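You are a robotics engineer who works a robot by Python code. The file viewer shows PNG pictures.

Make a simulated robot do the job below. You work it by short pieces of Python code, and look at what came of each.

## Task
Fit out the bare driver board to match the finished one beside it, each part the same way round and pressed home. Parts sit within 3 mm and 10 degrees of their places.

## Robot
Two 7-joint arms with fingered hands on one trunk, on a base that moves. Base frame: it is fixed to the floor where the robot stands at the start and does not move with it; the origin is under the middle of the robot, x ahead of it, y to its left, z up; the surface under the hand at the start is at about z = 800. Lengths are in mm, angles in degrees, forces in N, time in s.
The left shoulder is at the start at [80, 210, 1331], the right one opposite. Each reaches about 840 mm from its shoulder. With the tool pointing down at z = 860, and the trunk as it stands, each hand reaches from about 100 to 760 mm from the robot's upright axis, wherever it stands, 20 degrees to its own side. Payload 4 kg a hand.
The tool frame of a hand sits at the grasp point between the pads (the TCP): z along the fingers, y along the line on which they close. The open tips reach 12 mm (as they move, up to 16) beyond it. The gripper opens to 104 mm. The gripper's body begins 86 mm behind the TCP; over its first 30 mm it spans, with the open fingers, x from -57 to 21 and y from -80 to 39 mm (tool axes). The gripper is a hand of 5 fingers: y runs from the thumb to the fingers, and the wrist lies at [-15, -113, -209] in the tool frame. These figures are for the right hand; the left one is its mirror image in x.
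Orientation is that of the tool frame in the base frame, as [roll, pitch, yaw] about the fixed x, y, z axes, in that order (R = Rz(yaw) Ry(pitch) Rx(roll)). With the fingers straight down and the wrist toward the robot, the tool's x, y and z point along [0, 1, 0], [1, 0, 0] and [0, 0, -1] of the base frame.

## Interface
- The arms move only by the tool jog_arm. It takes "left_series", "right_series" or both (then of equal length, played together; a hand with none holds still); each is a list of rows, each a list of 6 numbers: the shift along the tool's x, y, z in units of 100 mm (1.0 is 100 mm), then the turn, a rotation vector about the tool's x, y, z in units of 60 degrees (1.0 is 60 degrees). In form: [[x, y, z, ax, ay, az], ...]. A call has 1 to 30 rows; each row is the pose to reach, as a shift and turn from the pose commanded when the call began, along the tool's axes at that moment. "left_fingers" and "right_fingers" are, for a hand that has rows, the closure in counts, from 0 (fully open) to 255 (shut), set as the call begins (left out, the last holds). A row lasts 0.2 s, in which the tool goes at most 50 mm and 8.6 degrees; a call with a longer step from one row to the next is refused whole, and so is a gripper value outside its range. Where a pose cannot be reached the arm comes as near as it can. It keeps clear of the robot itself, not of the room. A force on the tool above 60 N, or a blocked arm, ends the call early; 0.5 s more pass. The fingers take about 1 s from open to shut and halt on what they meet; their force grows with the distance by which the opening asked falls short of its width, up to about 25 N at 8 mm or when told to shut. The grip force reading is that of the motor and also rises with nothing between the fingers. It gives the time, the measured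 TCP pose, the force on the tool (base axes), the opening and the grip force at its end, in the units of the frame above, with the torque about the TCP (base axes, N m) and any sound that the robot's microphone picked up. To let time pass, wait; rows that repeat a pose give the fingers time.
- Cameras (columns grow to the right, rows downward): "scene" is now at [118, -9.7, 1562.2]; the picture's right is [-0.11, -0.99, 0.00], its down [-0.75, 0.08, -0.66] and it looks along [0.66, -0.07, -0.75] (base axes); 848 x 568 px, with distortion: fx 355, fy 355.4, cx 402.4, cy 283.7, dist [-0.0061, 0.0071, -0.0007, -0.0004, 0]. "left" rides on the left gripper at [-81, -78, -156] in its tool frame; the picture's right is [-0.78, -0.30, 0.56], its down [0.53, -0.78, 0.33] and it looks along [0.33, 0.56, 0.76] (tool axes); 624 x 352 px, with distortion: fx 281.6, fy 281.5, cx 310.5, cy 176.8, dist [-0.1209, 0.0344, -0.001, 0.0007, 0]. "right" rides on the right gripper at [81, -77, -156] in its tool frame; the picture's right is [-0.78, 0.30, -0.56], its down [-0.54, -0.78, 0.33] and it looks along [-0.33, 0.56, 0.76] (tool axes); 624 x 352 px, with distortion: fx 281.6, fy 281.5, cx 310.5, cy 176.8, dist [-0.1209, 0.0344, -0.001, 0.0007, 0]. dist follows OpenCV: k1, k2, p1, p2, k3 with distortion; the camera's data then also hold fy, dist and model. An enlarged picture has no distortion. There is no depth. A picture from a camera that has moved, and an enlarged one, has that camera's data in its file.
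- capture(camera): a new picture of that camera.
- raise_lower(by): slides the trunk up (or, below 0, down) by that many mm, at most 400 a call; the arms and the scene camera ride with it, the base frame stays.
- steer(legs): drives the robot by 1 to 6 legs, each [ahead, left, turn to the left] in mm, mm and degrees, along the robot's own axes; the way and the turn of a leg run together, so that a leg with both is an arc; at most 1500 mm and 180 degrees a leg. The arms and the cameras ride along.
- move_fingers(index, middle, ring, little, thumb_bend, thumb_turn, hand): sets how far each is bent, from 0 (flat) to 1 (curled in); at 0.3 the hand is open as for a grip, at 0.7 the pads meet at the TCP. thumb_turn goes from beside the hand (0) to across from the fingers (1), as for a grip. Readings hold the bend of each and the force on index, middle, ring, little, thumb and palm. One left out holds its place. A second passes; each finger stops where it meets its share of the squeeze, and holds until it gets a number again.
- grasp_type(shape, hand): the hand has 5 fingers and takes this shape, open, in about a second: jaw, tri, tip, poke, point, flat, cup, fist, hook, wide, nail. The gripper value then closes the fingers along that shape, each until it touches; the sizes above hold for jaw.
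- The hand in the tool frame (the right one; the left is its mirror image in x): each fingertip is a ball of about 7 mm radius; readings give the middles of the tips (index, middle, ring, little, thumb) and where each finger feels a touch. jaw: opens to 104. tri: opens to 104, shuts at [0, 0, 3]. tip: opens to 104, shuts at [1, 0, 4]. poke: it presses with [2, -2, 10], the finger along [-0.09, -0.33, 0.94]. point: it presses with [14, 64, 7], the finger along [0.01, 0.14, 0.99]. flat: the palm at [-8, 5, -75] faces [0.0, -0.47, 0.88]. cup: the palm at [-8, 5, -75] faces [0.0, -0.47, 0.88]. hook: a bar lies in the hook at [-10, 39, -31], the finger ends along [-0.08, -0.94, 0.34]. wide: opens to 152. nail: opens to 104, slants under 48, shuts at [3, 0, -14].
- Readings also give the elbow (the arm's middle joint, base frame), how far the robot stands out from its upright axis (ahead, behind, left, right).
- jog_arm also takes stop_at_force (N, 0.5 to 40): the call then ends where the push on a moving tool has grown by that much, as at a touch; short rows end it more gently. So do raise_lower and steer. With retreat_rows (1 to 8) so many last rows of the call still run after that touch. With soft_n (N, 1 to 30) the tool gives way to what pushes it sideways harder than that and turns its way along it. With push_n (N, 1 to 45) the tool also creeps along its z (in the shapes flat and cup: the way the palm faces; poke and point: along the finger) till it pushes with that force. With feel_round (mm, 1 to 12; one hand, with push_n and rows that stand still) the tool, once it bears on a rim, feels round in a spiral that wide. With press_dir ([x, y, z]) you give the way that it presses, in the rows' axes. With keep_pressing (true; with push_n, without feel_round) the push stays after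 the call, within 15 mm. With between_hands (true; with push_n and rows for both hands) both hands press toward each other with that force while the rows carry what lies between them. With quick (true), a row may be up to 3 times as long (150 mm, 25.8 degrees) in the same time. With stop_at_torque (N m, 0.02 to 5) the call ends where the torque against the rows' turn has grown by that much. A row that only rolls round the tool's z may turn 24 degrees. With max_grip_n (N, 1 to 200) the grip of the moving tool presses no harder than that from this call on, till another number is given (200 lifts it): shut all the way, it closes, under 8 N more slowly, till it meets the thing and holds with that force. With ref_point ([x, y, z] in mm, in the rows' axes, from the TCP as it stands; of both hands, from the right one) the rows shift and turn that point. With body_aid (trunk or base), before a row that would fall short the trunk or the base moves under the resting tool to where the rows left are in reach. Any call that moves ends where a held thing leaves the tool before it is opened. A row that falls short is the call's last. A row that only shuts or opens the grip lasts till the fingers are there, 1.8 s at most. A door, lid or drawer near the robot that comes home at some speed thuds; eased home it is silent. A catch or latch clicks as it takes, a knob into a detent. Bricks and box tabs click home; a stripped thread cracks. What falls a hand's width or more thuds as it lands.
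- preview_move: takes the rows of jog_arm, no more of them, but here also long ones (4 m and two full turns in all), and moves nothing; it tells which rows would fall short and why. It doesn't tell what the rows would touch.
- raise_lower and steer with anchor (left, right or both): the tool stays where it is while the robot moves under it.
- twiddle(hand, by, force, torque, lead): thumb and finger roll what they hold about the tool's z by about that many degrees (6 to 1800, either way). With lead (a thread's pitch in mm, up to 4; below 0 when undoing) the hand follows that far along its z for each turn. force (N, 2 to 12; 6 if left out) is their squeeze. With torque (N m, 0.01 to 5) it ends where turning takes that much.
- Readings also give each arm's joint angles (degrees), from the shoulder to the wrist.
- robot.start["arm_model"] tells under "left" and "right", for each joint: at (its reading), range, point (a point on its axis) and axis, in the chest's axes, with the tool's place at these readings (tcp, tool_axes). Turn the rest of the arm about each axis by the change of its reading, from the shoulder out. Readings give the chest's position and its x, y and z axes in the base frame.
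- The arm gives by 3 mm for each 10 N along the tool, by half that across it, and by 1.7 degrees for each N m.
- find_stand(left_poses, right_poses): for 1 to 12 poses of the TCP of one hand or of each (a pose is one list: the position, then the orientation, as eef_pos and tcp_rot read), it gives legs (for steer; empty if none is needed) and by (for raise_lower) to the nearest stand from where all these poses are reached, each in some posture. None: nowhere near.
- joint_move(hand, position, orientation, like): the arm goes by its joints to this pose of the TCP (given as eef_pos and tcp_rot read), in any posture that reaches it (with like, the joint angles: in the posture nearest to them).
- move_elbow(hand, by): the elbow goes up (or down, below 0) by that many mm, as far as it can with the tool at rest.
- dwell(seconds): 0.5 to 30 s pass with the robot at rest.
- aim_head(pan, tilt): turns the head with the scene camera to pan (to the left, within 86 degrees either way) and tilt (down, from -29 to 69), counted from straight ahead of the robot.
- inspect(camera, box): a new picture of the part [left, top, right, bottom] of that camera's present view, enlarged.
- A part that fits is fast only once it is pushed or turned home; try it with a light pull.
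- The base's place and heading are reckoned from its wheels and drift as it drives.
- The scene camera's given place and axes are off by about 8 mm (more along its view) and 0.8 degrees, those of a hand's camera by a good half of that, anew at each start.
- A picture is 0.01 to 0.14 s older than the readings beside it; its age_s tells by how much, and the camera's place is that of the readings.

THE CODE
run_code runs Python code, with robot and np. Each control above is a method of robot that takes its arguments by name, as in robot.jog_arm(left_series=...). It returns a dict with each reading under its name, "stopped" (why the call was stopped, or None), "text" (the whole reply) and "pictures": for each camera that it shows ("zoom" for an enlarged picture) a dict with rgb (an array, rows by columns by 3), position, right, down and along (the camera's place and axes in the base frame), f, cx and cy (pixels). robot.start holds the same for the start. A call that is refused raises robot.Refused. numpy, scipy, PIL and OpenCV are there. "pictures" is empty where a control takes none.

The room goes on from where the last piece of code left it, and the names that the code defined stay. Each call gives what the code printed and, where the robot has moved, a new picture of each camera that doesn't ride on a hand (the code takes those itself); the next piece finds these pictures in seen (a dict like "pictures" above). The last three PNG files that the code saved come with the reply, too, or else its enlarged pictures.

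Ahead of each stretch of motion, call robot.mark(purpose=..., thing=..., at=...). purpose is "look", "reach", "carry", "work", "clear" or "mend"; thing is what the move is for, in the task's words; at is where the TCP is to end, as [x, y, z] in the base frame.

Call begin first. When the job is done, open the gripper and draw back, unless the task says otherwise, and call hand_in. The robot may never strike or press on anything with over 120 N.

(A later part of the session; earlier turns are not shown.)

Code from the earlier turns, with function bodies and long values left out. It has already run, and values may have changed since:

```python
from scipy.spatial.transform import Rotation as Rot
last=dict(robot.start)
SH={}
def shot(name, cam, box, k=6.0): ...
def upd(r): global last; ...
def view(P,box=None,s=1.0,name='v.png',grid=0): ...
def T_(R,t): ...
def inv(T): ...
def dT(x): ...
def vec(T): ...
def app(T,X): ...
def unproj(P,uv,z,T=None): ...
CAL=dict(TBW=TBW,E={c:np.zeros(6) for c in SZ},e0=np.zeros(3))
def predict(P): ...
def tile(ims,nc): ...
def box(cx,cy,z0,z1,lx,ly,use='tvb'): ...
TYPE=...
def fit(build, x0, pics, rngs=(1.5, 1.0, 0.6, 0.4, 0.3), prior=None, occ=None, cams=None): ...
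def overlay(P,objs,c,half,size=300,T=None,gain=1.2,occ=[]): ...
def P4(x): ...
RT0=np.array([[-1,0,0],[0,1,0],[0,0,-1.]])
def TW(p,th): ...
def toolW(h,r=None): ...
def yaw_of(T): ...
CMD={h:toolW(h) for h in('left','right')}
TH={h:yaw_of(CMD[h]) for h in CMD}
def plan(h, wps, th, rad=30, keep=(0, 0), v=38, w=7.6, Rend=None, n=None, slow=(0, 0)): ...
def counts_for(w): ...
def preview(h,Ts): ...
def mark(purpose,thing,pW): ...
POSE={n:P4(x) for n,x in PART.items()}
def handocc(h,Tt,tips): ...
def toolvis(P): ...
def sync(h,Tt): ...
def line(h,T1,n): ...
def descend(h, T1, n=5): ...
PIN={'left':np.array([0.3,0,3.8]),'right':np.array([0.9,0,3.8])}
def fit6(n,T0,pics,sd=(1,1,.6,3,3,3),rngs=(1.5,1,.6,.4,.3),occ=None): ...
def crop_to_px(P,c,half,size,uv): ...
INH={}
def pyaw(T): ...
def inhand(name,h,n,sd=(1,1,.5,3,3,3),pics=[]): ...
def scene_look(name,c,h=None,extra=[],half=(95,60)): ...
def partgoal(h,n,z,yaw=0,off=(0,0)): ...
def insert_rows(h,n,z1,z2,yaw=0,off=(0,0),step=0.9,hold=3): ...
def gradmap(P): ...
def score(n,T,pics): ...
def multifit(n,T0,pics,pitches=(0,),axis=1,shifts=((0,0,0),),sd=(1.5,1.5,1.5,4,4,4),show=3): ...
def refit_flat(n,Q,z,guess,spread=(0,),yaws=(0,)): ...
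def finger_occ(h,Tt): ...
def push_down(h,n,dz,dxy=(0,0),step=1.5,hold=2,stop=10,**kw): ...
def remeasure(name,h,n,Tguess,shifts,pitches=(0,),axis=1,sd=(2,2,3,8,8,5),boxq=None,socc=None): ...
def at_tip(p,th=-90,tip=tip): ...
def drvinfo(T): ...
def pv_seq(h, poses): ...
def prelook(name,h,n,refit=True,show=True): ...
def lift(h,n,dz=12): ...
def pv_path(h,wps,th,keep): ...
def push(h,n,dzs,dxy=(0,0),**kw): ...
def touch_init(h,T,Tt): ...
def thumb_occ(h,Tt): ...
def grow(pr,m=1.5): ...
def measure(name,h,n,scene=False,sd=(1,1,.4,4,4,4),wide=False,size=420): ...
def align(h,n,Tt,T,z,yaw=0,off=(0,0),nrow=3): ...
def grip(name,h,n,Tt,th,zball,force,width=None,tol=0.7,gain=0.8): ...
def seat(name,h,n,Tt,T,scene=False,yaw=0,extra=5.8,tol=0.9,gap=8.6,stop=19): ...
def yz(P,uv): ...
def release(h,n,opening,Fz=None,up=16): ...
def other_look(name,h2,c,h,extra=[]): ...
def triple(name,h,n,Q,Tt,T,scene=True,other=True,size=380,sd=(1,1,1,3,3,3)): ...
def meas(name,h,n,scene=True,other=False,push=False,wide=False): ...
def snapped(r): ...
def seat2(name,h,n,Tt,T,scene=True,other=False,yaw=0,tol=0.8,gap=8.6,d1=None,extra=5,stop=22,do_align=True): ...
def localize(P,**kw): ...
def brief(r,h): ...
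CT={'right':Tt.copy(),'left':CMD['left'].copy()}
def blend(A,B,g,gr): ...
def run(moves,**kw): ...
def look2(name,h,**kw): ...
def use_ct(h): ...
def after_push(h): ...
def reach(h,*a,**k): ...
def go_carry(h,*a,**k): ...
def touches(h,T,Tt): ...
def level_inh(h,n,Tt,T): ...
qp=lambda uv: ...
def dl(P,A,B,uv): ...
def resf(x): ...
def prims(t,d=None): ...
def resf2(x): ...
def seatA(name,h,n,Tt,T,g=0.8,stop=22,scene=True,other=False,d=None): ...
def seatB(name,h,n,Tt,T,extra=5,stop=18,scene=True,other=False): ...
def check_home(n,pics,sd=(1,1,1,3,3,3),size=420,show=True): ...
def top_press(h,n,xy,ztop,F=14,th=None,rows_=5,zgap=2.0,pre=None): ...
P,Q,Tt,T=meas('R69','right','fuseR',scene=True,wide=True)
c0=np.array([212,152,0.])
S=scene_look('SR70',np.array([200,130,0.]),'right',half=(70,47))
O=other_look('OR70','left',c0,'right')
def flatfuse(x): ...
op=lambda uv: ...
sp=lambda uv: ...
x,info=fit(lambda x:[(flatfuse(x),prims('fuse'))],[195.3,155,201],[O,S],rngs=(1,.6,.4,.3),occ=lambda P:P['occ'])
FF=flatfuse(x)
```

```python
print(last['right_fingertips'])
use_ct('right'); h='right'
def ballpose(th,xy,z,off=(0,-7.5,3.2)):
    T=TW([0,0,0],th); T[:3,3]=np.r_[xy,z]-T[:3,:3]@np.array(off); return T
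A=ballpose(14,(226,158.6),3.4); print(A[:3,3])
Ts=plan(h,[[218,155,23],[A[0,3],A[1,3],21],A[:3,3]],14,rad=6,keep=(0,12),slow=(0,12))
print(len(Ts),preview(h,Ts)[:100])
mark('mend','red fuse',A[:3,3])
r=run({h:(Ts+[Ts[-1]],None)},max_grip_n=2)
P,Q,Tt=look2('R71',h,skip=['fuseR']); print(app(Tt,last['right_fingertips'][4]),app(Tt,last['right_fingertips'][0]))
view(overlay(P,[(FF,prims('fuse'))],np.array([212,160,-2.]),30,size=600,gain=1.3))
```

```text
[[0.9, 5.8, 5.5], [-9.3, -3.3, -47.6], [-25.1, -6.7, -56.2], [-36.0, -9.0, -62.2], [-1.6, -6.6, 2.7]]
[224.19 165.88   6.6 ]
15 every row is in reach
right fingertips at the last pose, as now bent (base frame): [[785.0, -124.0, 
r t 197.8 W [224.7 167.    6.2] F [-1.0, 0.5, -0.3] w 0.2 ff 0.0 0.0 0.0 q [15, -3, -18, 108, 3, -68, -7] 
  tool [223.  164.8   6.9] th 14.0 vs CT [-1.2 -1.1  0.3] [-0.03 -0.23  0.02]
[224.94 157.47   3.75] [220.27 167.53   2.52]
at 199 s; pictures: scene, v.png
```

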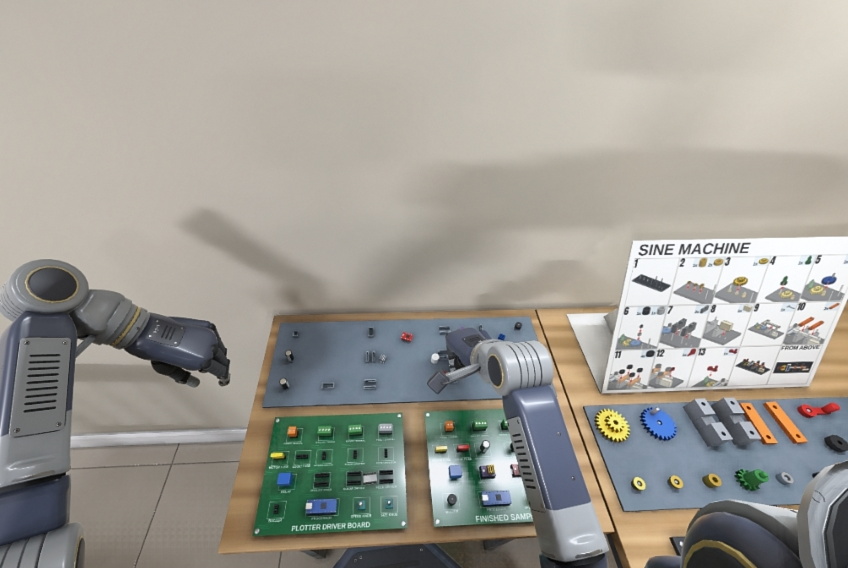

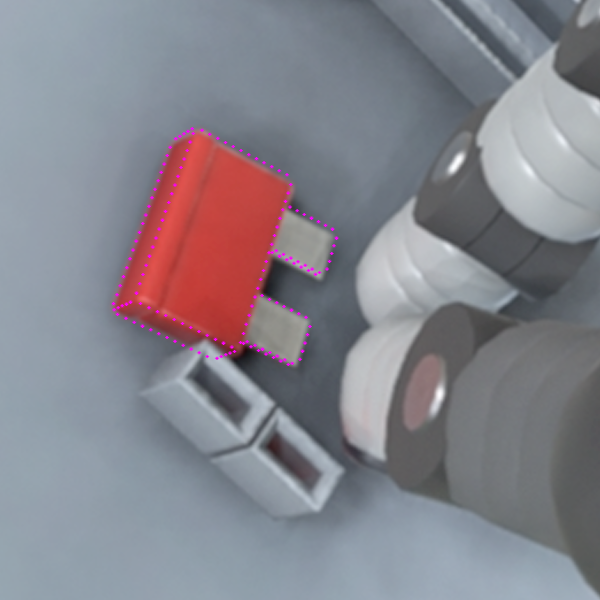

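```python
sync(h,Tt); T0=CMD[h].copy()
path=[(-3,0.8),(-7,1.0),(-12,1.0),(-17,1.0),(-22,0.8),(-27,0),(-31,-1),(-33,-1.5)]
Ts=[T_(T0[:3,:3],T0[:3,3]+[a,b,0]) for a,b in path]
mark('mend','red fuse',Ts[-1][:3,3])
r=run({h:(Ts,None)},stop_at_force=5)
POSE['fuseR']=None
P,Q,Tt=look2('R72',h,extra=[(P4([178,157,0,0]),[box(0,0,-6,0,28,26)])])
view(overlay(P,[],np.array([180,160,-2.]),30,size=600,gain=1.3))
```

```text
r t 201.5 W [191.9 164.4   5.5] F [0.7, -0.3, 0.5] w 0.2 ff 0.0 0.0 0.0 q [12, -2, -22, 107, -1, -68, 0] 
  tool [190.9 163.7   6.9] th 14.1 vs CT [ 0.2 -0.3  0.1] [-0.11 -0.17  0.08]
at 203 s; pictures: scene, v.png
```

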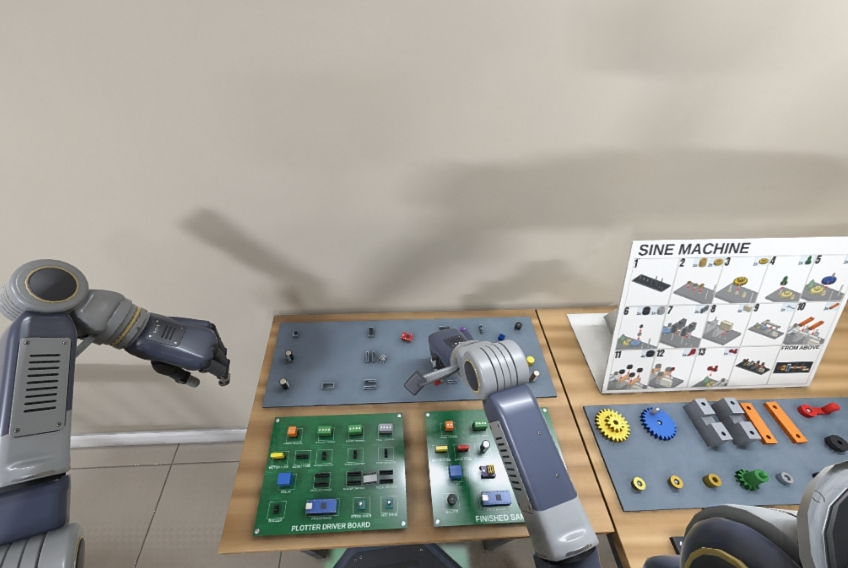

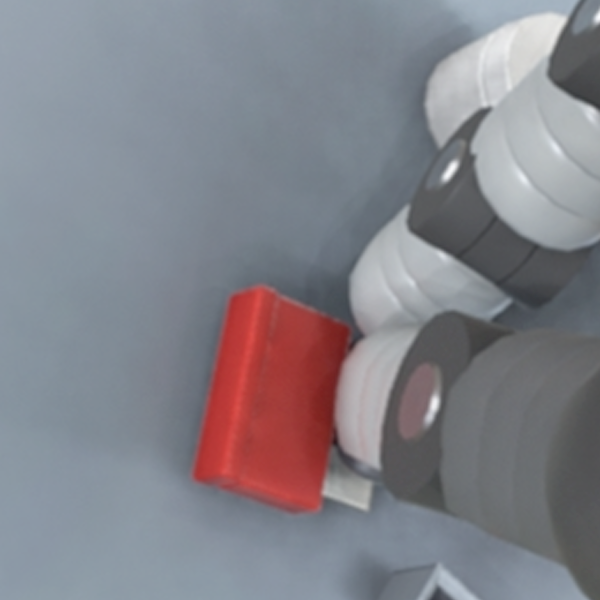

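```python
pp=lambda uv: crop_to_px(P,np.array([180,160,-2.]),30,600,uv)
a,b=unproj(P,pp((264,287)),-0.6),unproj(P,pp((228,476)),-0.6); print(a,b,np.linalg.norm(a-b))
m=(a+b)/2; ang=np.degrees(np.arctan2(*(a-b)[[1,0]]))+90
x,info=fit(lambda x:[(flatfuse(x),prims('fuse'))],[m[0],m[1],ang],[P],rngs=(1.5,1,.6,.4,.3),occ=lambda P:P['occ'][1:]); print(x,info)
FF=flatfuse(x); xf=x.copy(); POSE['fuseR']=FF
print('corners',[app(FF,[a,0,b])[:2].round(1).tolist() for a in(-9.5,9.5) for b in(0,-11.66)])
view(overlay(P,[(FF,prims('fuse'))],np.array([180,160,-2.]),30,size=600,gain=1.3))
print(RT0, TH, last['left_joint angles'])
print([ (j['range']) for j in robot.start['arm_model']['left']['joints']] if 'joints' in robot.start['arm_model']['left'] else robot.start['arm_model']['left'])
```

```text
[175.81 157.47  -0.6 ] [183.9  140.57  -0.6 ] 18.730356803452196
[178.96 148.37 205.02] {'sd': array([0.07, 0.09, 0.53]), 'inl': 0.5680634850671058, 'n': 68.7156285881673}
corners [[174.9, 157.0], [185.5, 161.9], [183.0, 139.8], [193.5, 144.7]]
[[-1.  0.  0.]
 [ 0.  1.  0.]
 [ 0.  0. -1.]] {'left': np.float64(-90.0), 'right': np.float64(14.02056292560951)} [52.8, 38.7, -42.4, 85.6, 68.2, -114.6, -83.2]
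{'at': [3.82, 14.47, 0.19, 124.37, 2.43, -101.83, -2.73], 'range': [[-107.0, 107.0], [-66.0, 124.0], [-147.0, 147.0], [2.0, 147.0], [-164.0, 164.0], [-115.0, 115.0], [-172.0, 172.0]], 'point': [[77.1, 210.1, 70.2], [77.2, 210.1, 0.2], [99.8, 211.6, -86.8], [133.3, 213.7, -295.1], [181.1, 217.1, -209.6], [314.7, 226.7, -55.7], [357.1, 226.6, -111.5]], 'axis': [[-0.0021, 0.0001, 1.0], [0.0666, -0.9978, 0.0002], [-0.2514, -0.0166, 0.9677], [0.0699, -0.9976, 0.001], [-0.6549, -0.0467, -0.7543], [0.038, -0.9989, 0.0288], [-0.6044, 0.0, 0.7967]], 'slides': [False, False, False, False, False, False, False], 'tcp': [428.9, 211.6, -264.6], 'tool_axes': [[0.0, 1.0, -0.0001], [1.0, 0.0, 0.0032], [0.0032, -0.0001, -1.0]], 'A': array([[-0.  ,  0.  ,  1.  ],
       [ 0.07, -1.  ,  0.  ],
       [-0.25, -0.02,  0.97],
       [ 0.07, -1.  ,  0.  ],
       [-0.65, -0.05, -0.75],
       [ 0.04, -1.  ,  0.03],
       [-0.6 ,  0.  ,  0.8 ]]), 'P': array([[  77.1,  210.1,   70.2],
       [  77.2,  210.1,    0.2],
       [  99.8,  211.6,  -86.8],
       [ 133.3,  213.7, -295.1],
       [ 181.1,  217.1, -209.6],
       [ 314.7,  226.7,  -55.7],
       [ 357.1,  226.6, -111.5]]), 'lo': array([-107.,  -66., -147.,    2., -164., -115., -172.]), 'hi': array([107., 124., 147., 147., 164., 115., 172.]), 'R0': array([[ 0.,  1.,  0.],
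       [ 1.,  0., -0.],
       [-0.,  0., -1.]])}
at 203 s; pictures: v.png
```

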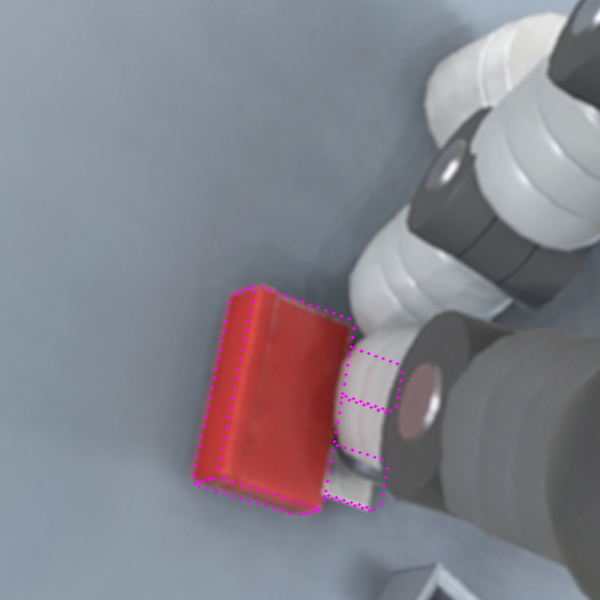

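```python
use_ct(h)
thA=xf[2]-180; cF=app(FF,[0,0,-7.0]); print(thA,cF)
mark('mend','red fuse',np.r_[cF[:2],0])
Ts=plan(h,[[192,163,20],[cF[0],cF[1],32]],thA,rad=10,keep=(10,0))
r=run({h:(Ts,None)})
r=upd(robot.grasp_type(shape='nail',hand='right')); print(r['right_fingertips'],r['right_gripper_width'])
G=TW([cF[0],cF[1],14],thA)
r=run({h:(line(h,G,5)+[G],counts_for(29))},max_grip_n=5); print(r['right_fingertips'],r['right_gripper_width'])
P,Q,Tt=look2('R73',h,skip=['fuseR']); print([app(inv(FF)@Tt,last['right_fingertips'][i]).round(1) for i in(0,4)])
O=other_look('OR73','left',cF,'right')
view(tile([overlay(P,[(FF,prims('fuse'))],cF+[0,0,8],32,size=560,gain=1.3),overlay(O,[],cF+[0,0,15],40,size=560,gain=1.3)],2))
```

```text
25.024305180947636 [185.31 151.33  -3.15]
r t 204.5 W [184.8 152.7  33.1] F [0.0, 0.6, 0.0] w 0.2 ff 0.1 0.0 0.0 q [13, -1, -20, 111, 8, -74, -12] 
[[0.1, 55.0, 2.7], [-9.0, -4.6, -46.7], [-24.9, -7.1, -56.1], [-36.8, -7.5, -61.8], [0.7, -54.2, 3.5]] 96.1
r t 207.2 W [185.2 151.2  14.2] F [0.3, -0.1, 0.7] w 31.1 ff 0.0 0.0 0.0 q [13, -2, -20, 109, 8, -70, -13] 
[[1.3, 21.4, -14.1], [-9.0, -4.6, -46.7], [-25.1, -6.3, -54.7], [-36.4, -8.1, -62.1], [2.3, -23.6, -14.9]] 31.1
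  tool [184.4 151.3  14.2] th 24.7 vs CT [-0.9 -0.   0.2] [-0.05 -0.09 -0.31]
[array([-21.8,  31.4,  -5. ]), array([23.2, 32.3, -3.7])]
at 207 s; pictures: scene, v.png
```

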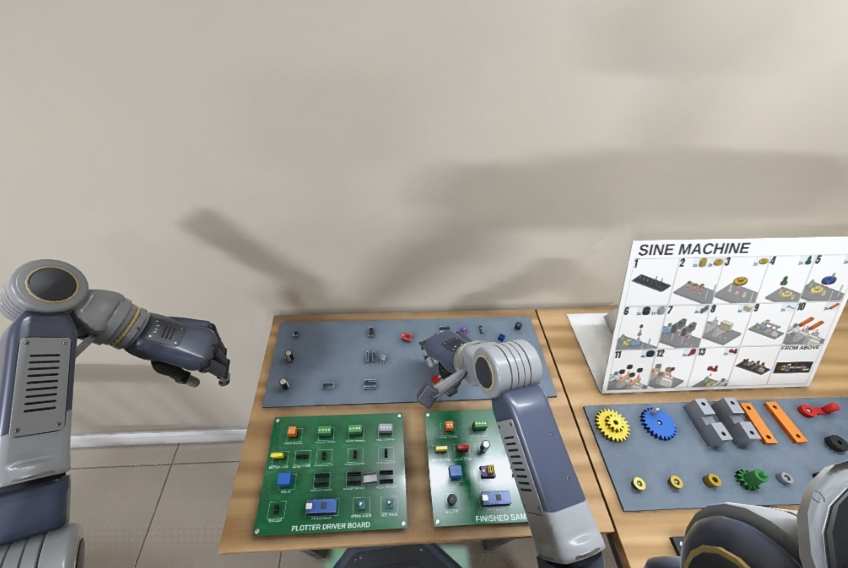

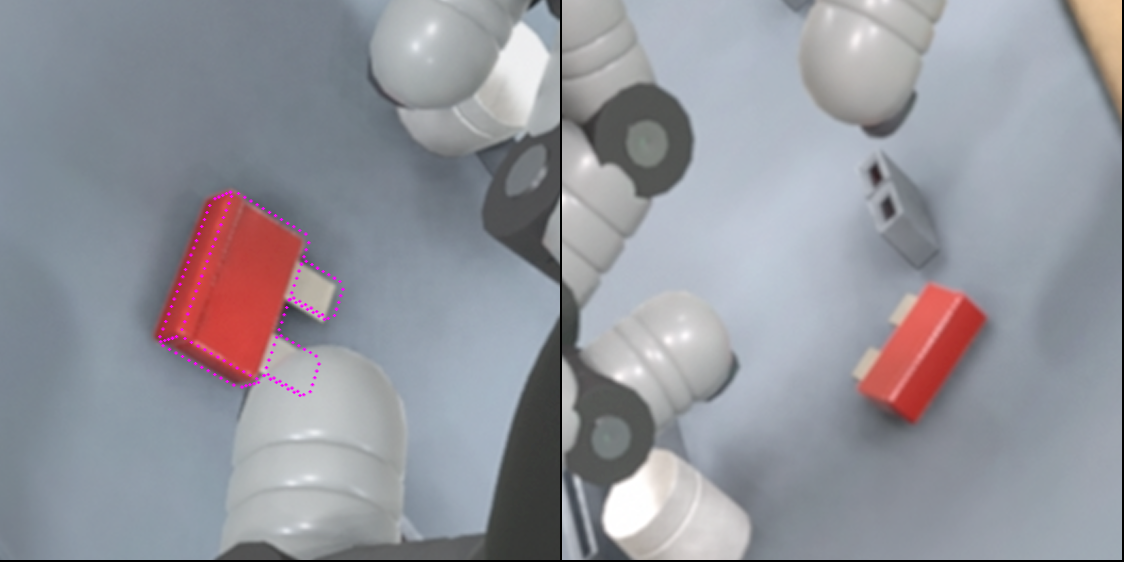

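```python
x,info=fit(lambda x:[(flatfuse(x),prims('fuse'))],xf,[P],rngs=(1.5,1,.6,.4,.3),occ=lambda P:[(Tt,[('sph',np.array(last['right_fingertips'][4])+np.array([0,-8,-4])*k,9) for k in range(4)])]); print(x,info)
xf=x.copy(); FF=flatfuse(xf); POSE['fuseR']=FF; thA=xf[2]-180
sync(h,Tt); PN=np.array([2.2,-0.9,-14.5]); G=TW([0,0,0],thA); G[:3,3]=np.r_[app(FF,[0,0,-7.0])[:2],5.0]-G[:3,:3]@PN; print(G[:3,3])
mark('mend','red fuse',G[:3,3])
r=run({h:(descend(h,G,5)+[G],None)})
r=run({h:([G]*4,None)},push_n=3); print(r['right_fingertips'],r['right_touch'])
P,Q,Tt=look2('R74',h,skip=['fuseR']); print([app(inv(FF)@Tt,last['right_fingertips'][i]).round(1) for i in(0,4)])
O=other_look('OR74','left',cF,'right')
view(tile([overlay(P,[(FF,prims('fuse'))],cF+[0,0,3],28,size=560,gain=1.3),overlay(O,[],cF+[0,0,5],32,size=560,gain=1.3)],2))
```

```text
[178.48 147.75 204.67] {'sd': array([0.06, 0.1 , 0.44]), 'inl': 0.6475781082039784, 'n': 81.7855261583143}
[186.46 152.41  -9.5 ]
r t 208.6 W [187.5 152.8 -10.2] F [0.2, -0.3, -0.1] w 29.7 ff 0.0 0.0 0.1 q [13, -4, -19, 105, 8, -66, -16] 
r t 209.8 W [189.1 154.1 -12.6] F [0.0, 0.0, 2.7] w 29.7 ff 2.3 0.7 0.5 q [13, -4, -19, 105, 8, -65, -16] 
[[1.7, 21.4, -14.0], [-9.0, -4.6, -46.7], [-25.1, -6.3, -54.7], [-37.0, -8.9, -61.4], [2.3, -23.6, -14.9]] [[6.1, 16.5, -7.6], [-12.8, 33.0, -22.4], None, None, [1.8, -22.7, -6.4]]
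  tool [187.9 153.  -12.1] th 24.8 vs CT [ 0.9  0.5 -2.4] [-0.09 -0.14 -0.11]
[array([-22.2,   5.1,  -9. ]), array([22.8,  6. , -8.5])]
at 210 s; pictures: scene, v.png
```

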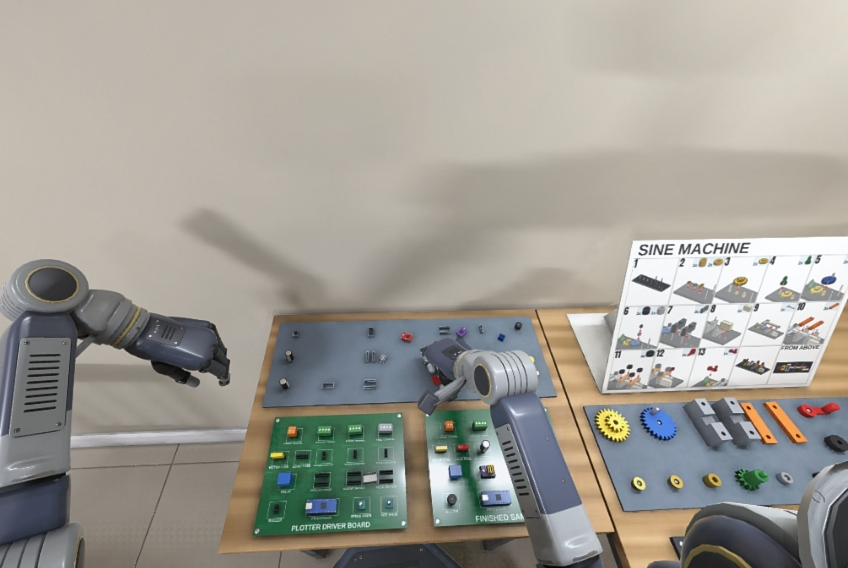

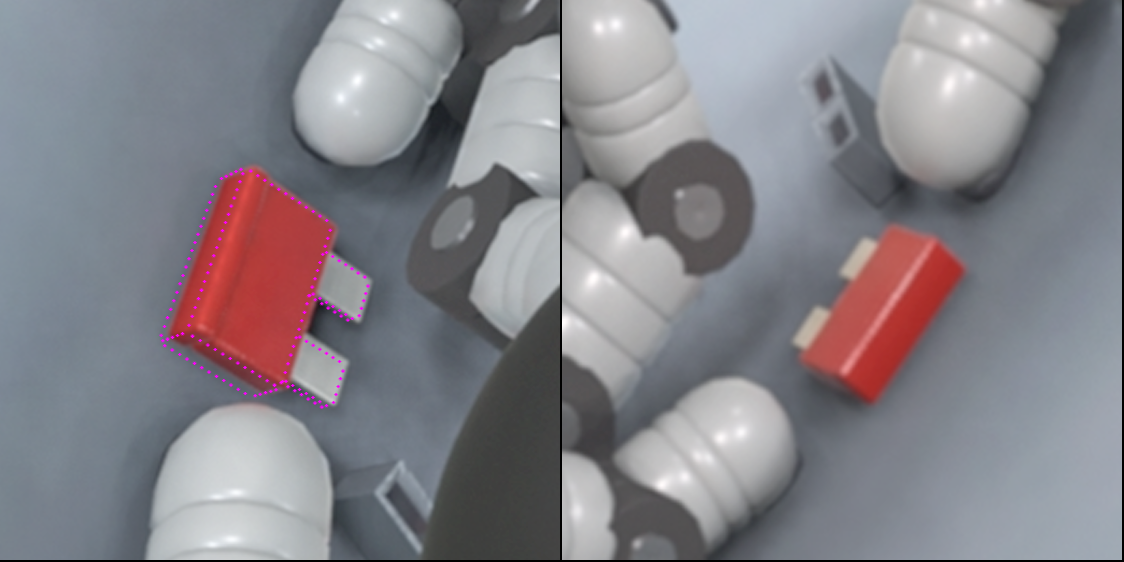

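```python
after_push(h); T0=CMD[h].copy(); G=T0@dT([1.3,0,0,0,0,0])
r=run({h:([G]*8,255)},push_n=3,max_grip_n=5); print(r['right_fingertips'],r['right_touch'])
P,Q,Tt=look2('R75',h,skip=['fuseR']); print([app(inv(FF)@Tt,last['right_fingertips'][i]).round(1) for i in(0,4)])
O=other_look('OR75','left',cF,'right')
view(tile([overlay(P,[(FF,prims('fuse'))],cF+[0,0,3],28,size=560,gain=1.3),overlay(O,[],cF+[0,0,5],32,size=560,gain=1.3)],2))
```

```text
r t 211.7 W [188.4 153.1 -13.4] F [-0.5, -1.4, 2.6] w 14.6 ff 7.1 0.0 6.6 q [13, -4, -19, 105, 8, -65, -15] 
[[2.9, 13.2, -14.1], [-7.9, -2.7, -55.0], [-25.5, -7.2, -62.0], [-36.3, -7.2, -68.5], [3.2, -16.3, -14.8]] [[1.0, 9.8, -8.9], None, None, None, [0.8, -10.3, -8.8]]
  tool [187.2 152.2 -11.4] th 24.7 vs CT [1.4 0.3 2.4] [-0.24 -0.16 -0.17]
[array([-13.6,   5.8,  -6.8]), array([15.9,  6.6, -6.6])]
at 212 s; pictures: scene, v.png
```

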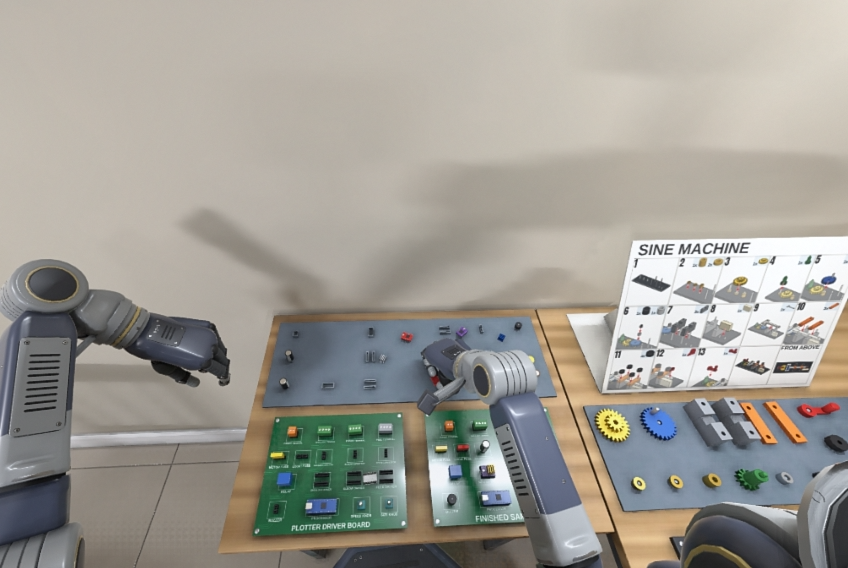

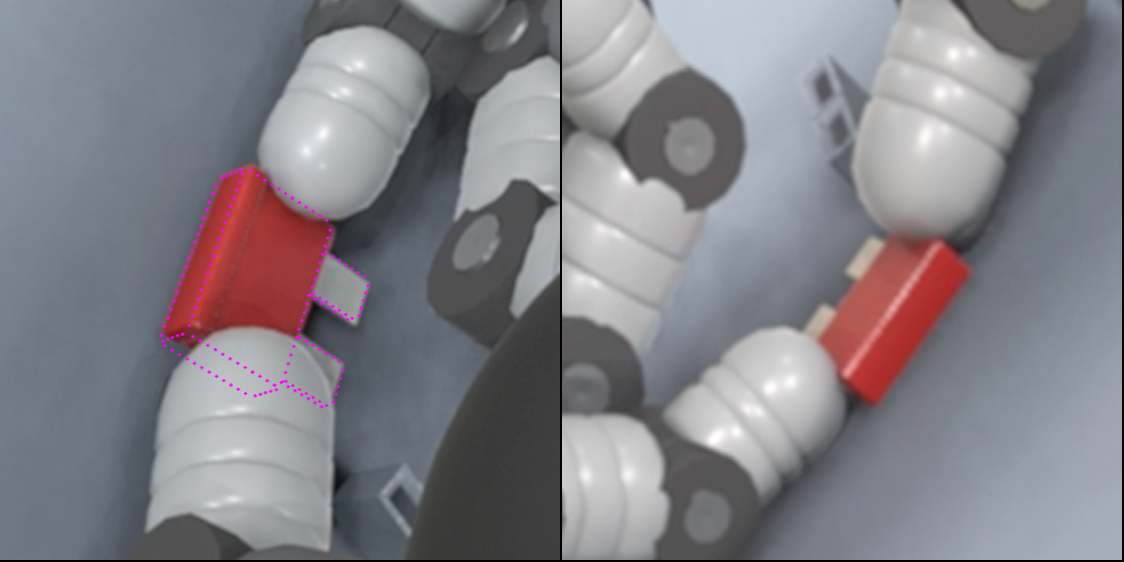

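```python
Aocc=lambda Tt,tips:[(Tt,[('sph',np.array(tips[0])+np.array([0,7,-4.5])*k,7.8) for k in range(4)]+[('sph',np.array(tips[4])+np.array([0,-7,-4.5])*k,9) for k in range(4)])]
P['occ']=Aocc(Tt,last['right_fingertips']); O['occ']=P['occ']
T,x,info=fit6('fuseR',FF,[P,O],sd=(1,.3,1,2,2,2),rngs=(1,.6,.4,.3)); print(x); INH['right']=inv(Tt)@T; print(INH['right'].round(2))
TtA=Tt.copy()
def Raxis(a,deg): return Rot.from_rotvec(np.array(a,float)/np.linalg.norm(a)*np.radians(deg)).as_matrix()
FH=flatfuse([160,146,200]); FH[:3,:3]=Raxis(FH[:3,0],-40)@FH[:3,:3]; FH[2,3]=45; print(FH.round(2))
def Bpose(F,s=3.4,back=0):
    R=np.stack([-F[:3,0],F[:3,1],-F[:3,2]],1); return T_(R,app(F,[0,0,-s+back])-R@PIN['left'])
TA=FH@inv(INH['right']); TB=Bpose(FH); TB0=Bpose(FH,back=24)
def chestT(r=None):
    r=r or last; return None
print([k for k in last if 'chest' in k]); print({k:last[k] for k in last if 'chest' in k})
for nm,Tx,sx in(('A',TA,1),('B',TB,-1)):
    print(nm,Tx[:3,3].round(1),'wrist',app(Tx,[-15*sx,-113,-209]).round(0),'cam',app(Tx,[81*sx,-77,-156]).round(0),'base',app(Tx,[0,-80,-86]).round(0))
use_ct('left'); print(CMD['left'][:3,3])
print(preview('left',line('left',TB0,4)+[TB]))
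print(preview('right',[TA]))
```

```text
[-0.29  0.16 -0.09 -0.75 -1.05  0.25]
[[ 0.02 -0.01  1.    9.65]
 [-1.    0.    0.02 -0.11]
 [-0.   -1.   -0.01 -8.38]
 [ 0.    0.    0.    1.  ]]
[[  0.34   0.6   -0.72 160.  ]
 [ -0.94   0.22  -0.26 146.  ]
 [ -0.     0.77   0.64  45.  ]
 [  0.     0.     0.     1.  ]]
['chest position', 'chest axes']
{'chest position': [340.8, 37.3, 1231.0], 'chest axes': [[1.0, -0.0036, -0.0018], [0.0036, 1.0, -0.0006], [0.0018, 0.0005, 1.0]]}
A [161.9 147.   32.4] wrist [337.  91. 183.] cam [224.  86. 203.] base [242.  91.  98.]
B [160.6 146.7  46.1] wrist [-63.  81.  94.] cam [30. 13. 87.] base [ 50. 107.  40.]
[-200.  110.  100.]
every row is in reach
left fingertips at the last pose, as now bent (base frame): [[771.0, -81.0, 875.0], [764.0, -25.0, 888.0], [778.0, -12.0, 891.0], [787.0, -4.0, 895.0], [763.0, -51.0, 842.0]]
every row is in reach
right fingertips at the last pose, as now bent (base frame): [[781.0, -68.0, 858.0], [774.0, -106.0, 882.0], [775.0, -124.0, 877.0], [779.0, -136.0, 874.0], [753.0, -77.0, 858.0]]
at 212 s; pictures: scene
```

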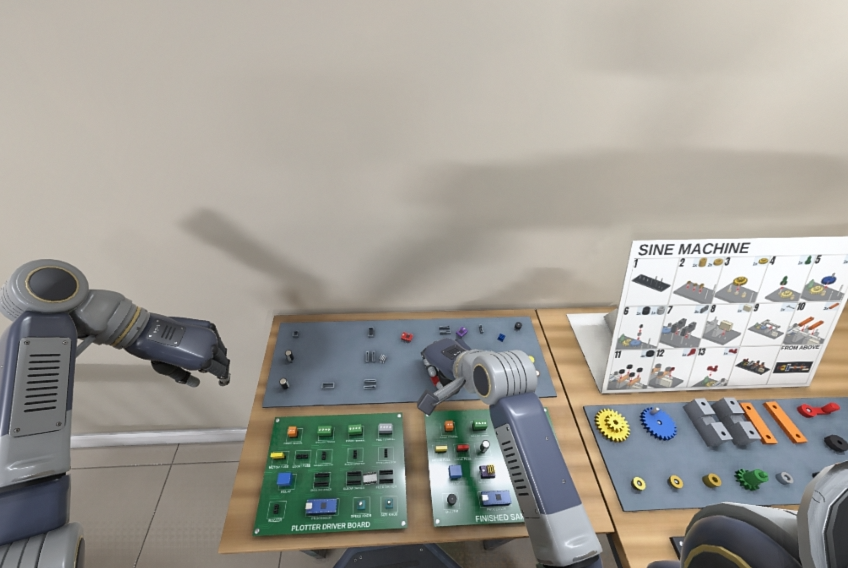

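```python
def run2(moves,**kw):
    r=run(moves,**kw)
    if r['stopped']:
        for hh in moves: 
            Tm=toolW(hh); CMD[hh]=Tm.copy(); CT[hh]=Tm.copy(); TH[hh]=yaw_of(Tm)
    return r
mark('mend','red fuse',TB0[:3,3])
Ts=line('left',TB0,13); print(preview('left',Ts)[:60])
r=run2({'left':(Ts,counts_for(14))}); print(r['left_elbow'],r['left_fingertips'])
# lift
h='right'; after_push(h); CMD[h]=TtA.copy(); CMD[h][2,3]-=1.0; CT[h]=CMD[h].copy(); T0=CMD[h].copy()
L=[T_(T0[:3,:3],T0[:3,3]+[0,0,z]) for z in(3,9,17)]; CMD[h]=L[-1]; rest=line(h,TA,8); CMD[h]=T0
mark('mend','red fuse',TA[:3,3]); POSE['fuseR']=None
r=run2({h:(L+rest,None)}); print(r['right_fingertips'],r['right_touch'])
```

```text
every row is in reach
left fingertips at the last pose, as n
l t 214.7 W [146.4 141.2  63.1] F [0.0, -0.7, -0.4] w 13.4 ff 0.0 0.0 0.0 q [36, 6, -53, 81, 95, -58, -94] 
[426.1, 270.2, 933.2] [[-0.3, 14.2, 4.0], [8.9, -3.9, -47.6], [24.9, -7.6, -55.9], [37.2, -8.6, -61.7], [-0.4, -14.9, 3.5]]
r t 218.0 W [160.6 145.6  30. ] F [0.2, 0.3, 0.1] w 13.9 ff 4.5 0.0 4.6 q [22, 1, -9, 97, 49, -78, -17] 
[[2.9, 13.2, -14.1], [-8.2, -2.5, -56.7], [-25.6, -5.0, -64.0], [-37.0, -5.9, -69.8], [3.2, -16.3, -14.8]] [[-0.5, 8.5, -9.1], None, None, None, [0.7, -11.1, -8.1]]
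at 218 s; pictures: scene
```

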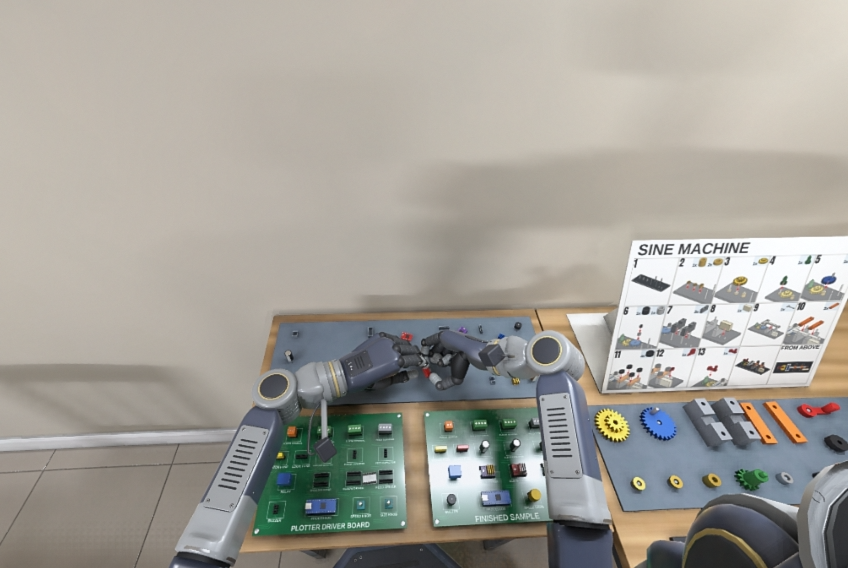

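```python
def armocc(hh,Tt):
    sx=1 if hh=='right' else -1; wr=app(Tt,[-15*sx,-113,-209]); el=app(inv(CAL['TBW']),last[hh+'_elbow'])
    return handocc(hh,Tt,last[hh+'_fingertips'])+[(np.eye(4),[('sph',wr+(el-wr)*s,55) for s in np.linspace(0,1,8)]+[('sph',app(Tt,np.array([-20*sx,10,-70])+np.array([5*sx,-123,-139])*s),42) for s in np.linspace(0,1,6)]+[('sph',app(Tt,[81*sx,-77,-156]),30)])]
def widelook(name,hh,c,extra=[]):
    o='left' if hh=='right' else 'right'
    P=shot(name,hh,(0,0,624,352),3); P['T']=predict(P); Tp=P['T'].copy()
    localize(P,extra=extra+armocc(o,toolW(o))); Tt=toolvis(P)
    q=app(inv(P['T']),c); xy=q[:2]/q[2]; r2=xy@xy; u,v=xy*(1-0.1209*r2+0.0344*r2*r2)*281.6+[310.5,176.8]
    Q=shot(name+'z',hh,[u-52,v-54,u+52,v+54],6); Q['T']=P['T']; print(hh,'tool',Tt[:3,3].round(1),'vs CT',vec(inv(CT[hh])@Tt).round(1),'vs reading',vec(inv(toolW(hh))@Tt).round(1)); return P,Q,Tt
cH=app(FH,[0,0,-6]); ex=[(FH,grow(prims('fuse')))]
PA,QA,TtA=widelook('R76','right',cH,ex); PB,QB,TtB=widelook('L48','left',cH,ex)
S=scene_look('SR76',np.array([160,110,20.]),'right',extra=ex,half=(95,70))
Tf=TtA@INH['right']
view(tile([overlay(p,[(Tf,prims('fuse'))],cH,28,size=520,gain=1.4) for p in (QA,QB,S)],3)); view(tile([view(PA,s=.4,name=None),view(PB,s=.4,name=None)],2),name='w.png')
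```

```text
right tool [161.5 146.5  31.1] vs CT [-0.4 -0.4  1.4 -0.1  0.3 -0.4] vs reading [-0.3  0.4 -1.6  0.  -0.   0.1]
left tool [145.4 140.6  64. ] vs CT [-0.5  3.2 -0.   0.1  0.   0.2] vs reading [-0.6  0.1 -1.5  0.2 -0.  -0. ]
at 218 s; pictures: v.png, w.png
```

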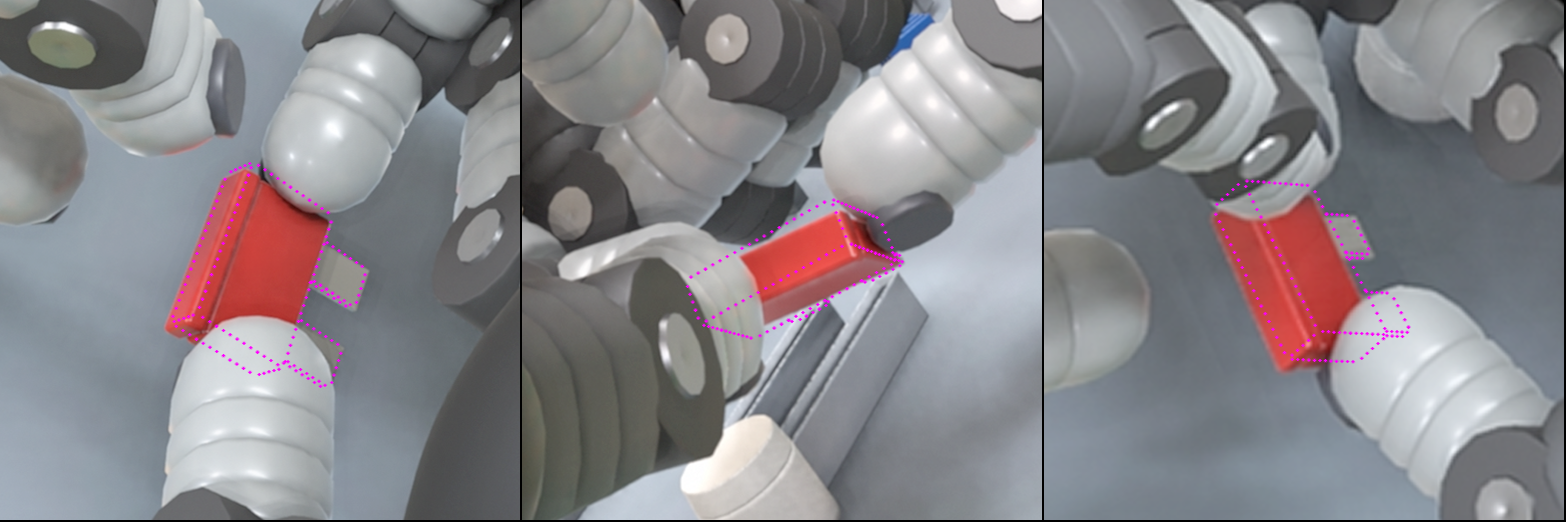

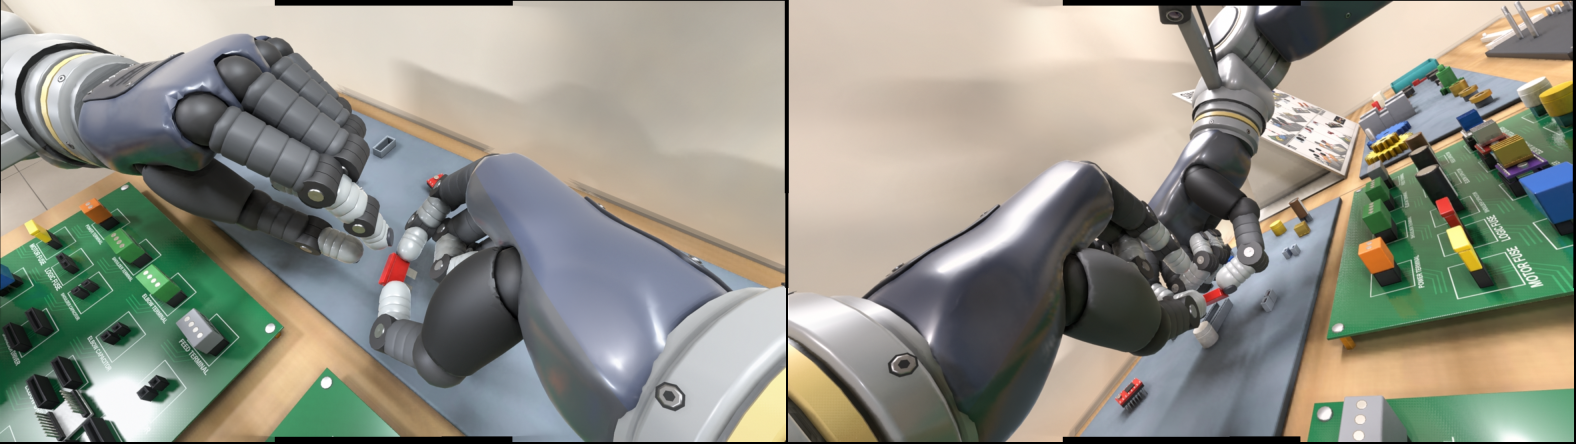

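```python
oc=Aocc(TtA,last['right_fingertips'])+[(TtB,handocc('left',TtB,last['left_fingertips'])[0][1][:35])]
for p in (QA,QB,S): p['occ']=oc
for pics in ([QA],[QB],[QA,QB],[QA,QB,S]):
    T,x,info=fit6('fuseR',Tf,pics,sd=(1,1,1,3,3,3),rngs=(1.5,1,.6,.4,.3)); print(len(pics),x.round(2),[np.round(score('fuseR',T,[p])).tolist() for p in (QA,QB,S)])
T,x,info=fit6('fuseR',Tf,[QA,QB],sd=(1,1,1,3,3,3),rngs=(1.5,1,.6,.4,.3)); Tf=T
view(tile([overlay(p,[(Tf,prims('fuse'))],cH,22,size=450,gain=1.4,occ=oc) for p in (QA,QB,S)],3))
print('A balls in fuse',[app(inv(Tf)@TtA,last['right_fingertips'][i]).round(1) for i in(0,4)])
print('B balls in fuse',[app(inv(Tf)@TtB,last['left_fingertips'][i]).round(1) for i in(0,4)], vec(inv(TtB)@Bpose(Tf)).round(1))
```

```text
1 [ 0.97 -0.29  0.13  1.02  1.67 -3.31] [[66.0, 100.0], [18.0, 80.0], [14.0, 77.0]]
1 [ 0.09 -0.64 -0.55  5.11  0.03 -4.01] [[18.0, 104.0], [50.0, 67.0], [4.0, 79.0]]
2 [ 1.05 -0.77  0.14  4.32  1.39 -3.99] [[76.0, 102.0], [37.0, 69.0], [26.0, 79.0]]
3 [ 0.52 -1.09 -0.04  4.34  0.32 -1.2 ] [[72.0, 101.0], [36.0, 77.0], [35.0, 80.0]]
A balls in fuse [array([-14.7,   5. ,  -7.3]), array([14.7,  7.8, -7. ])]
B balls in fuse [array([-3.2, 22.1, 18.9]), array([-1.2, -6.8, 21.5])] [-1.1 -5.2 24.3 -4.1  1.7  3.9]
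at 218 s; pictures: v.png
```

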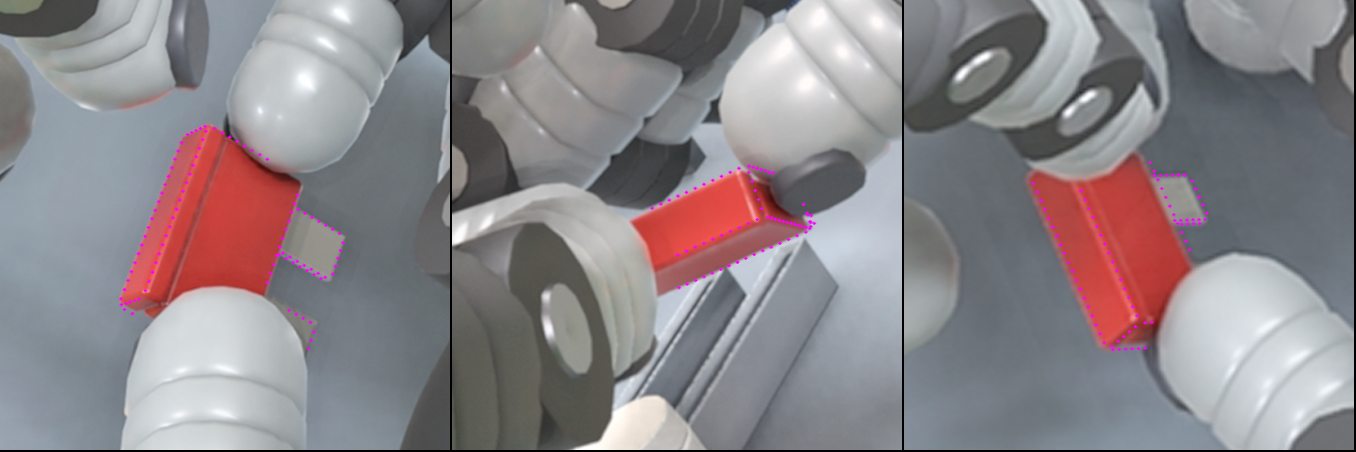

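```python
T3,x,info=fit6('fuseR',Tf,[QA,QB,S],sd=(1,1,1,3,3,3),rngs=(.8,.6,.4,.3)); Tf=blend(Tf,T3,0.4,0.6)
def approach(h,T1,n=6):
    T0=CMD[h]; v=vec(inv(T0)@T1); t=np.arange(1,n+1)/n; f=t*t*(3-2*t); g=np.minimum(1,t*2.6)
    return [T0@dT(v*[b,b,a,b,b,b]) for a,b in zip(f,g)]
CT['left']=TtB.copy(); sync('left',TtB); CT['right']=TtA.copy(); sync('right',TtA)
TB=Bpose(Tf,s=3.2); mark('mend','red fuse',TB[:3,3])
r=run2({'left':(approach('left',TB,6)+[TB],None)}); print(r['left_touch'],r['right_touch'],r['right_force'],r['right_finger forces'])
def hand3(nA,nB,hA,hB,n,Tguess,occA):
    c=app(Tguess,[0,0,-4]); ex=[(Tguess,grow(prims(TYPE[n])))]
    PA,QA,TtA=widelook(nA,hA,c,ex); PB,QB,TtB=widelook(nB,hB,c,ex)
    S=scene_look('S'+nA,np.array([c[0],c[1]-30,20.]),hA,extra=ex,half=(95,70))
    oc=occA(TtA,last[hA+'_fingertips'])+[(TtB,handocc(hB,TtB,last[hB+'_fingertips'])[0][1][:35])]
    for p in (QA,QB,S): p['occ']=oc
    T,x,info=fit6(n,Tguess,[QA,QB,S],sd=(1,1,1,3,3,3),rngs=(1.5,1,.6,.4,.3)); print('  d',x.round(2),[np.round(score(n,T,[p])).tolist() for p in (QA,QB,S)])
    view(tile([overlay(p,[(T,prims(TYPE[n]))],c,24,size=480,gain=1.4,occ=oc) for p in (QA,QB,S)],3))
    print('  A balls',[app(inv(T)@TtA,last[hA+'_fingertips'][i]).round(1) for i in(0,4)],' B balls',[app(inv(T)@TtB,last[hB+'_fingertips'][i]).round(1) for i in(0,4)])
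    return T,TtA,TtB,QA,QB,S
Tf,TtA,TtB,QA,QB,S=hand3('R77','L49','right','left','fuseR',Tf,Aocc)
```

```text
l t 219.5 W [159.8 145.1  45.1] F [0.3, 0.2, -0.8] w 13.4 ff 0.0 0.1 0.0 q [30, 9, -52, 72, 107, -57, -110] 
Traceback (most recent call last):
  File "code126", line 7, in <module>
    r=run2({'left':(approach('left',TB,6)+[TB],None)}); print(r['left_touch'],r['right_touch'],r['right_force'],r['right_finger forces'])
                                                              ~^^^^^^^^^^^^^^
KeyError: 'left_touch'
at 220 s; pictures: scene
```

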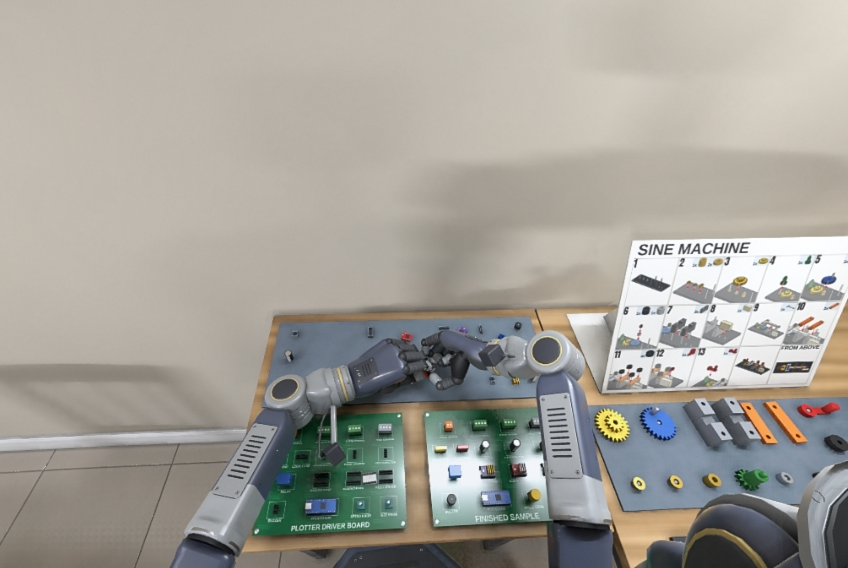

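```python
def hand3(nA,nB,hA,hB,n,Tguess,occA):
    c=app(Tguess,[0,0,-4]); ex=[(Tguess,grow(prims(TYPE[n])))]
    PA,QA,TtA=widelook(nA,hA,c,ex); PB,QB,TtB=widelook(nB,hB,c,ex)
    S=scene_look('S'+nA,np.array([c[0],c[1]-30,20.]),hA,extra=ex,half=(95,70))
    oc=occA(TtA,last[hA+'_fingertips'])+[(TtB,handocc(hB,TtB,last[hB+'_fingertips'])[0][1][:35])]
    for p in (QA,QB,S): p['occ']=oc
    T,x,info=fit6(n,Tguess,[QA,QB,S],sd=(1,1,1,3,3,3),rngs=(1.5,1,.6,.4,.3)); print('  d',x.round(2),[np.round(score(n,T,[p])).tolist() for p in (QA,QB,S)])
    view(tile([overlay(p,[(T,prims(TYPE[n]))],c,24,size=480,gain=1.4,occ=oc) for p in (QA,QB,S)],3))
    print('  A balls',[app(inv(T)@TtA,last[hA+'_fingertips'][i]).round(1) for i in(0,4)],' B balls',[app(inv(T)@TtB,last[hB+'_fingertips'][i]).round(1) for i in(0,4)])
    return T,TtA,TtB,QA,QB,S
print(last.get('right_touch'),last['right_finger forces'])
Tf,TtA,TtB,QA,QB,S=hand3('R77','L49','right','left','fuseR',Tf,Aocc)
```

```text
[[-0.2, 8.5, -9.2], None, None, None, [0.3, -11.0, -7.6]] [4.5, 0.0, 0.0, 0.1, 4.6, 0.0]
right tool [161.6 146.2  31.5] vs CT [ 0.4 -0.3 -0.3 -0.  -0.  -0. ] vs reading [ 0.  -0.  -1.3  0.   0.   0.1]
left tool [159.  144.9  45.3] vs CT [ 0.6  0.2 -1.1 -0.1  0.  -0. ] vs reading [ 0.1 -0.3 -0.7  0.2 -0.1  0.1]
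  d [-0.23 -0.12  0.3   0.56  0.12  0.76] [[28.0, 47.0], [63.0, 101.0], [16.0, 42.0]]
  A balls [array([-14.3,   5.5,  -7.4]), array([15.1,  8.2, -7. ])]  B balls [array([-0.2, 15.9, -3.1]), array([ -0.5, -13.2,  -2.3])]
at 220 s; pictures: v.png
```

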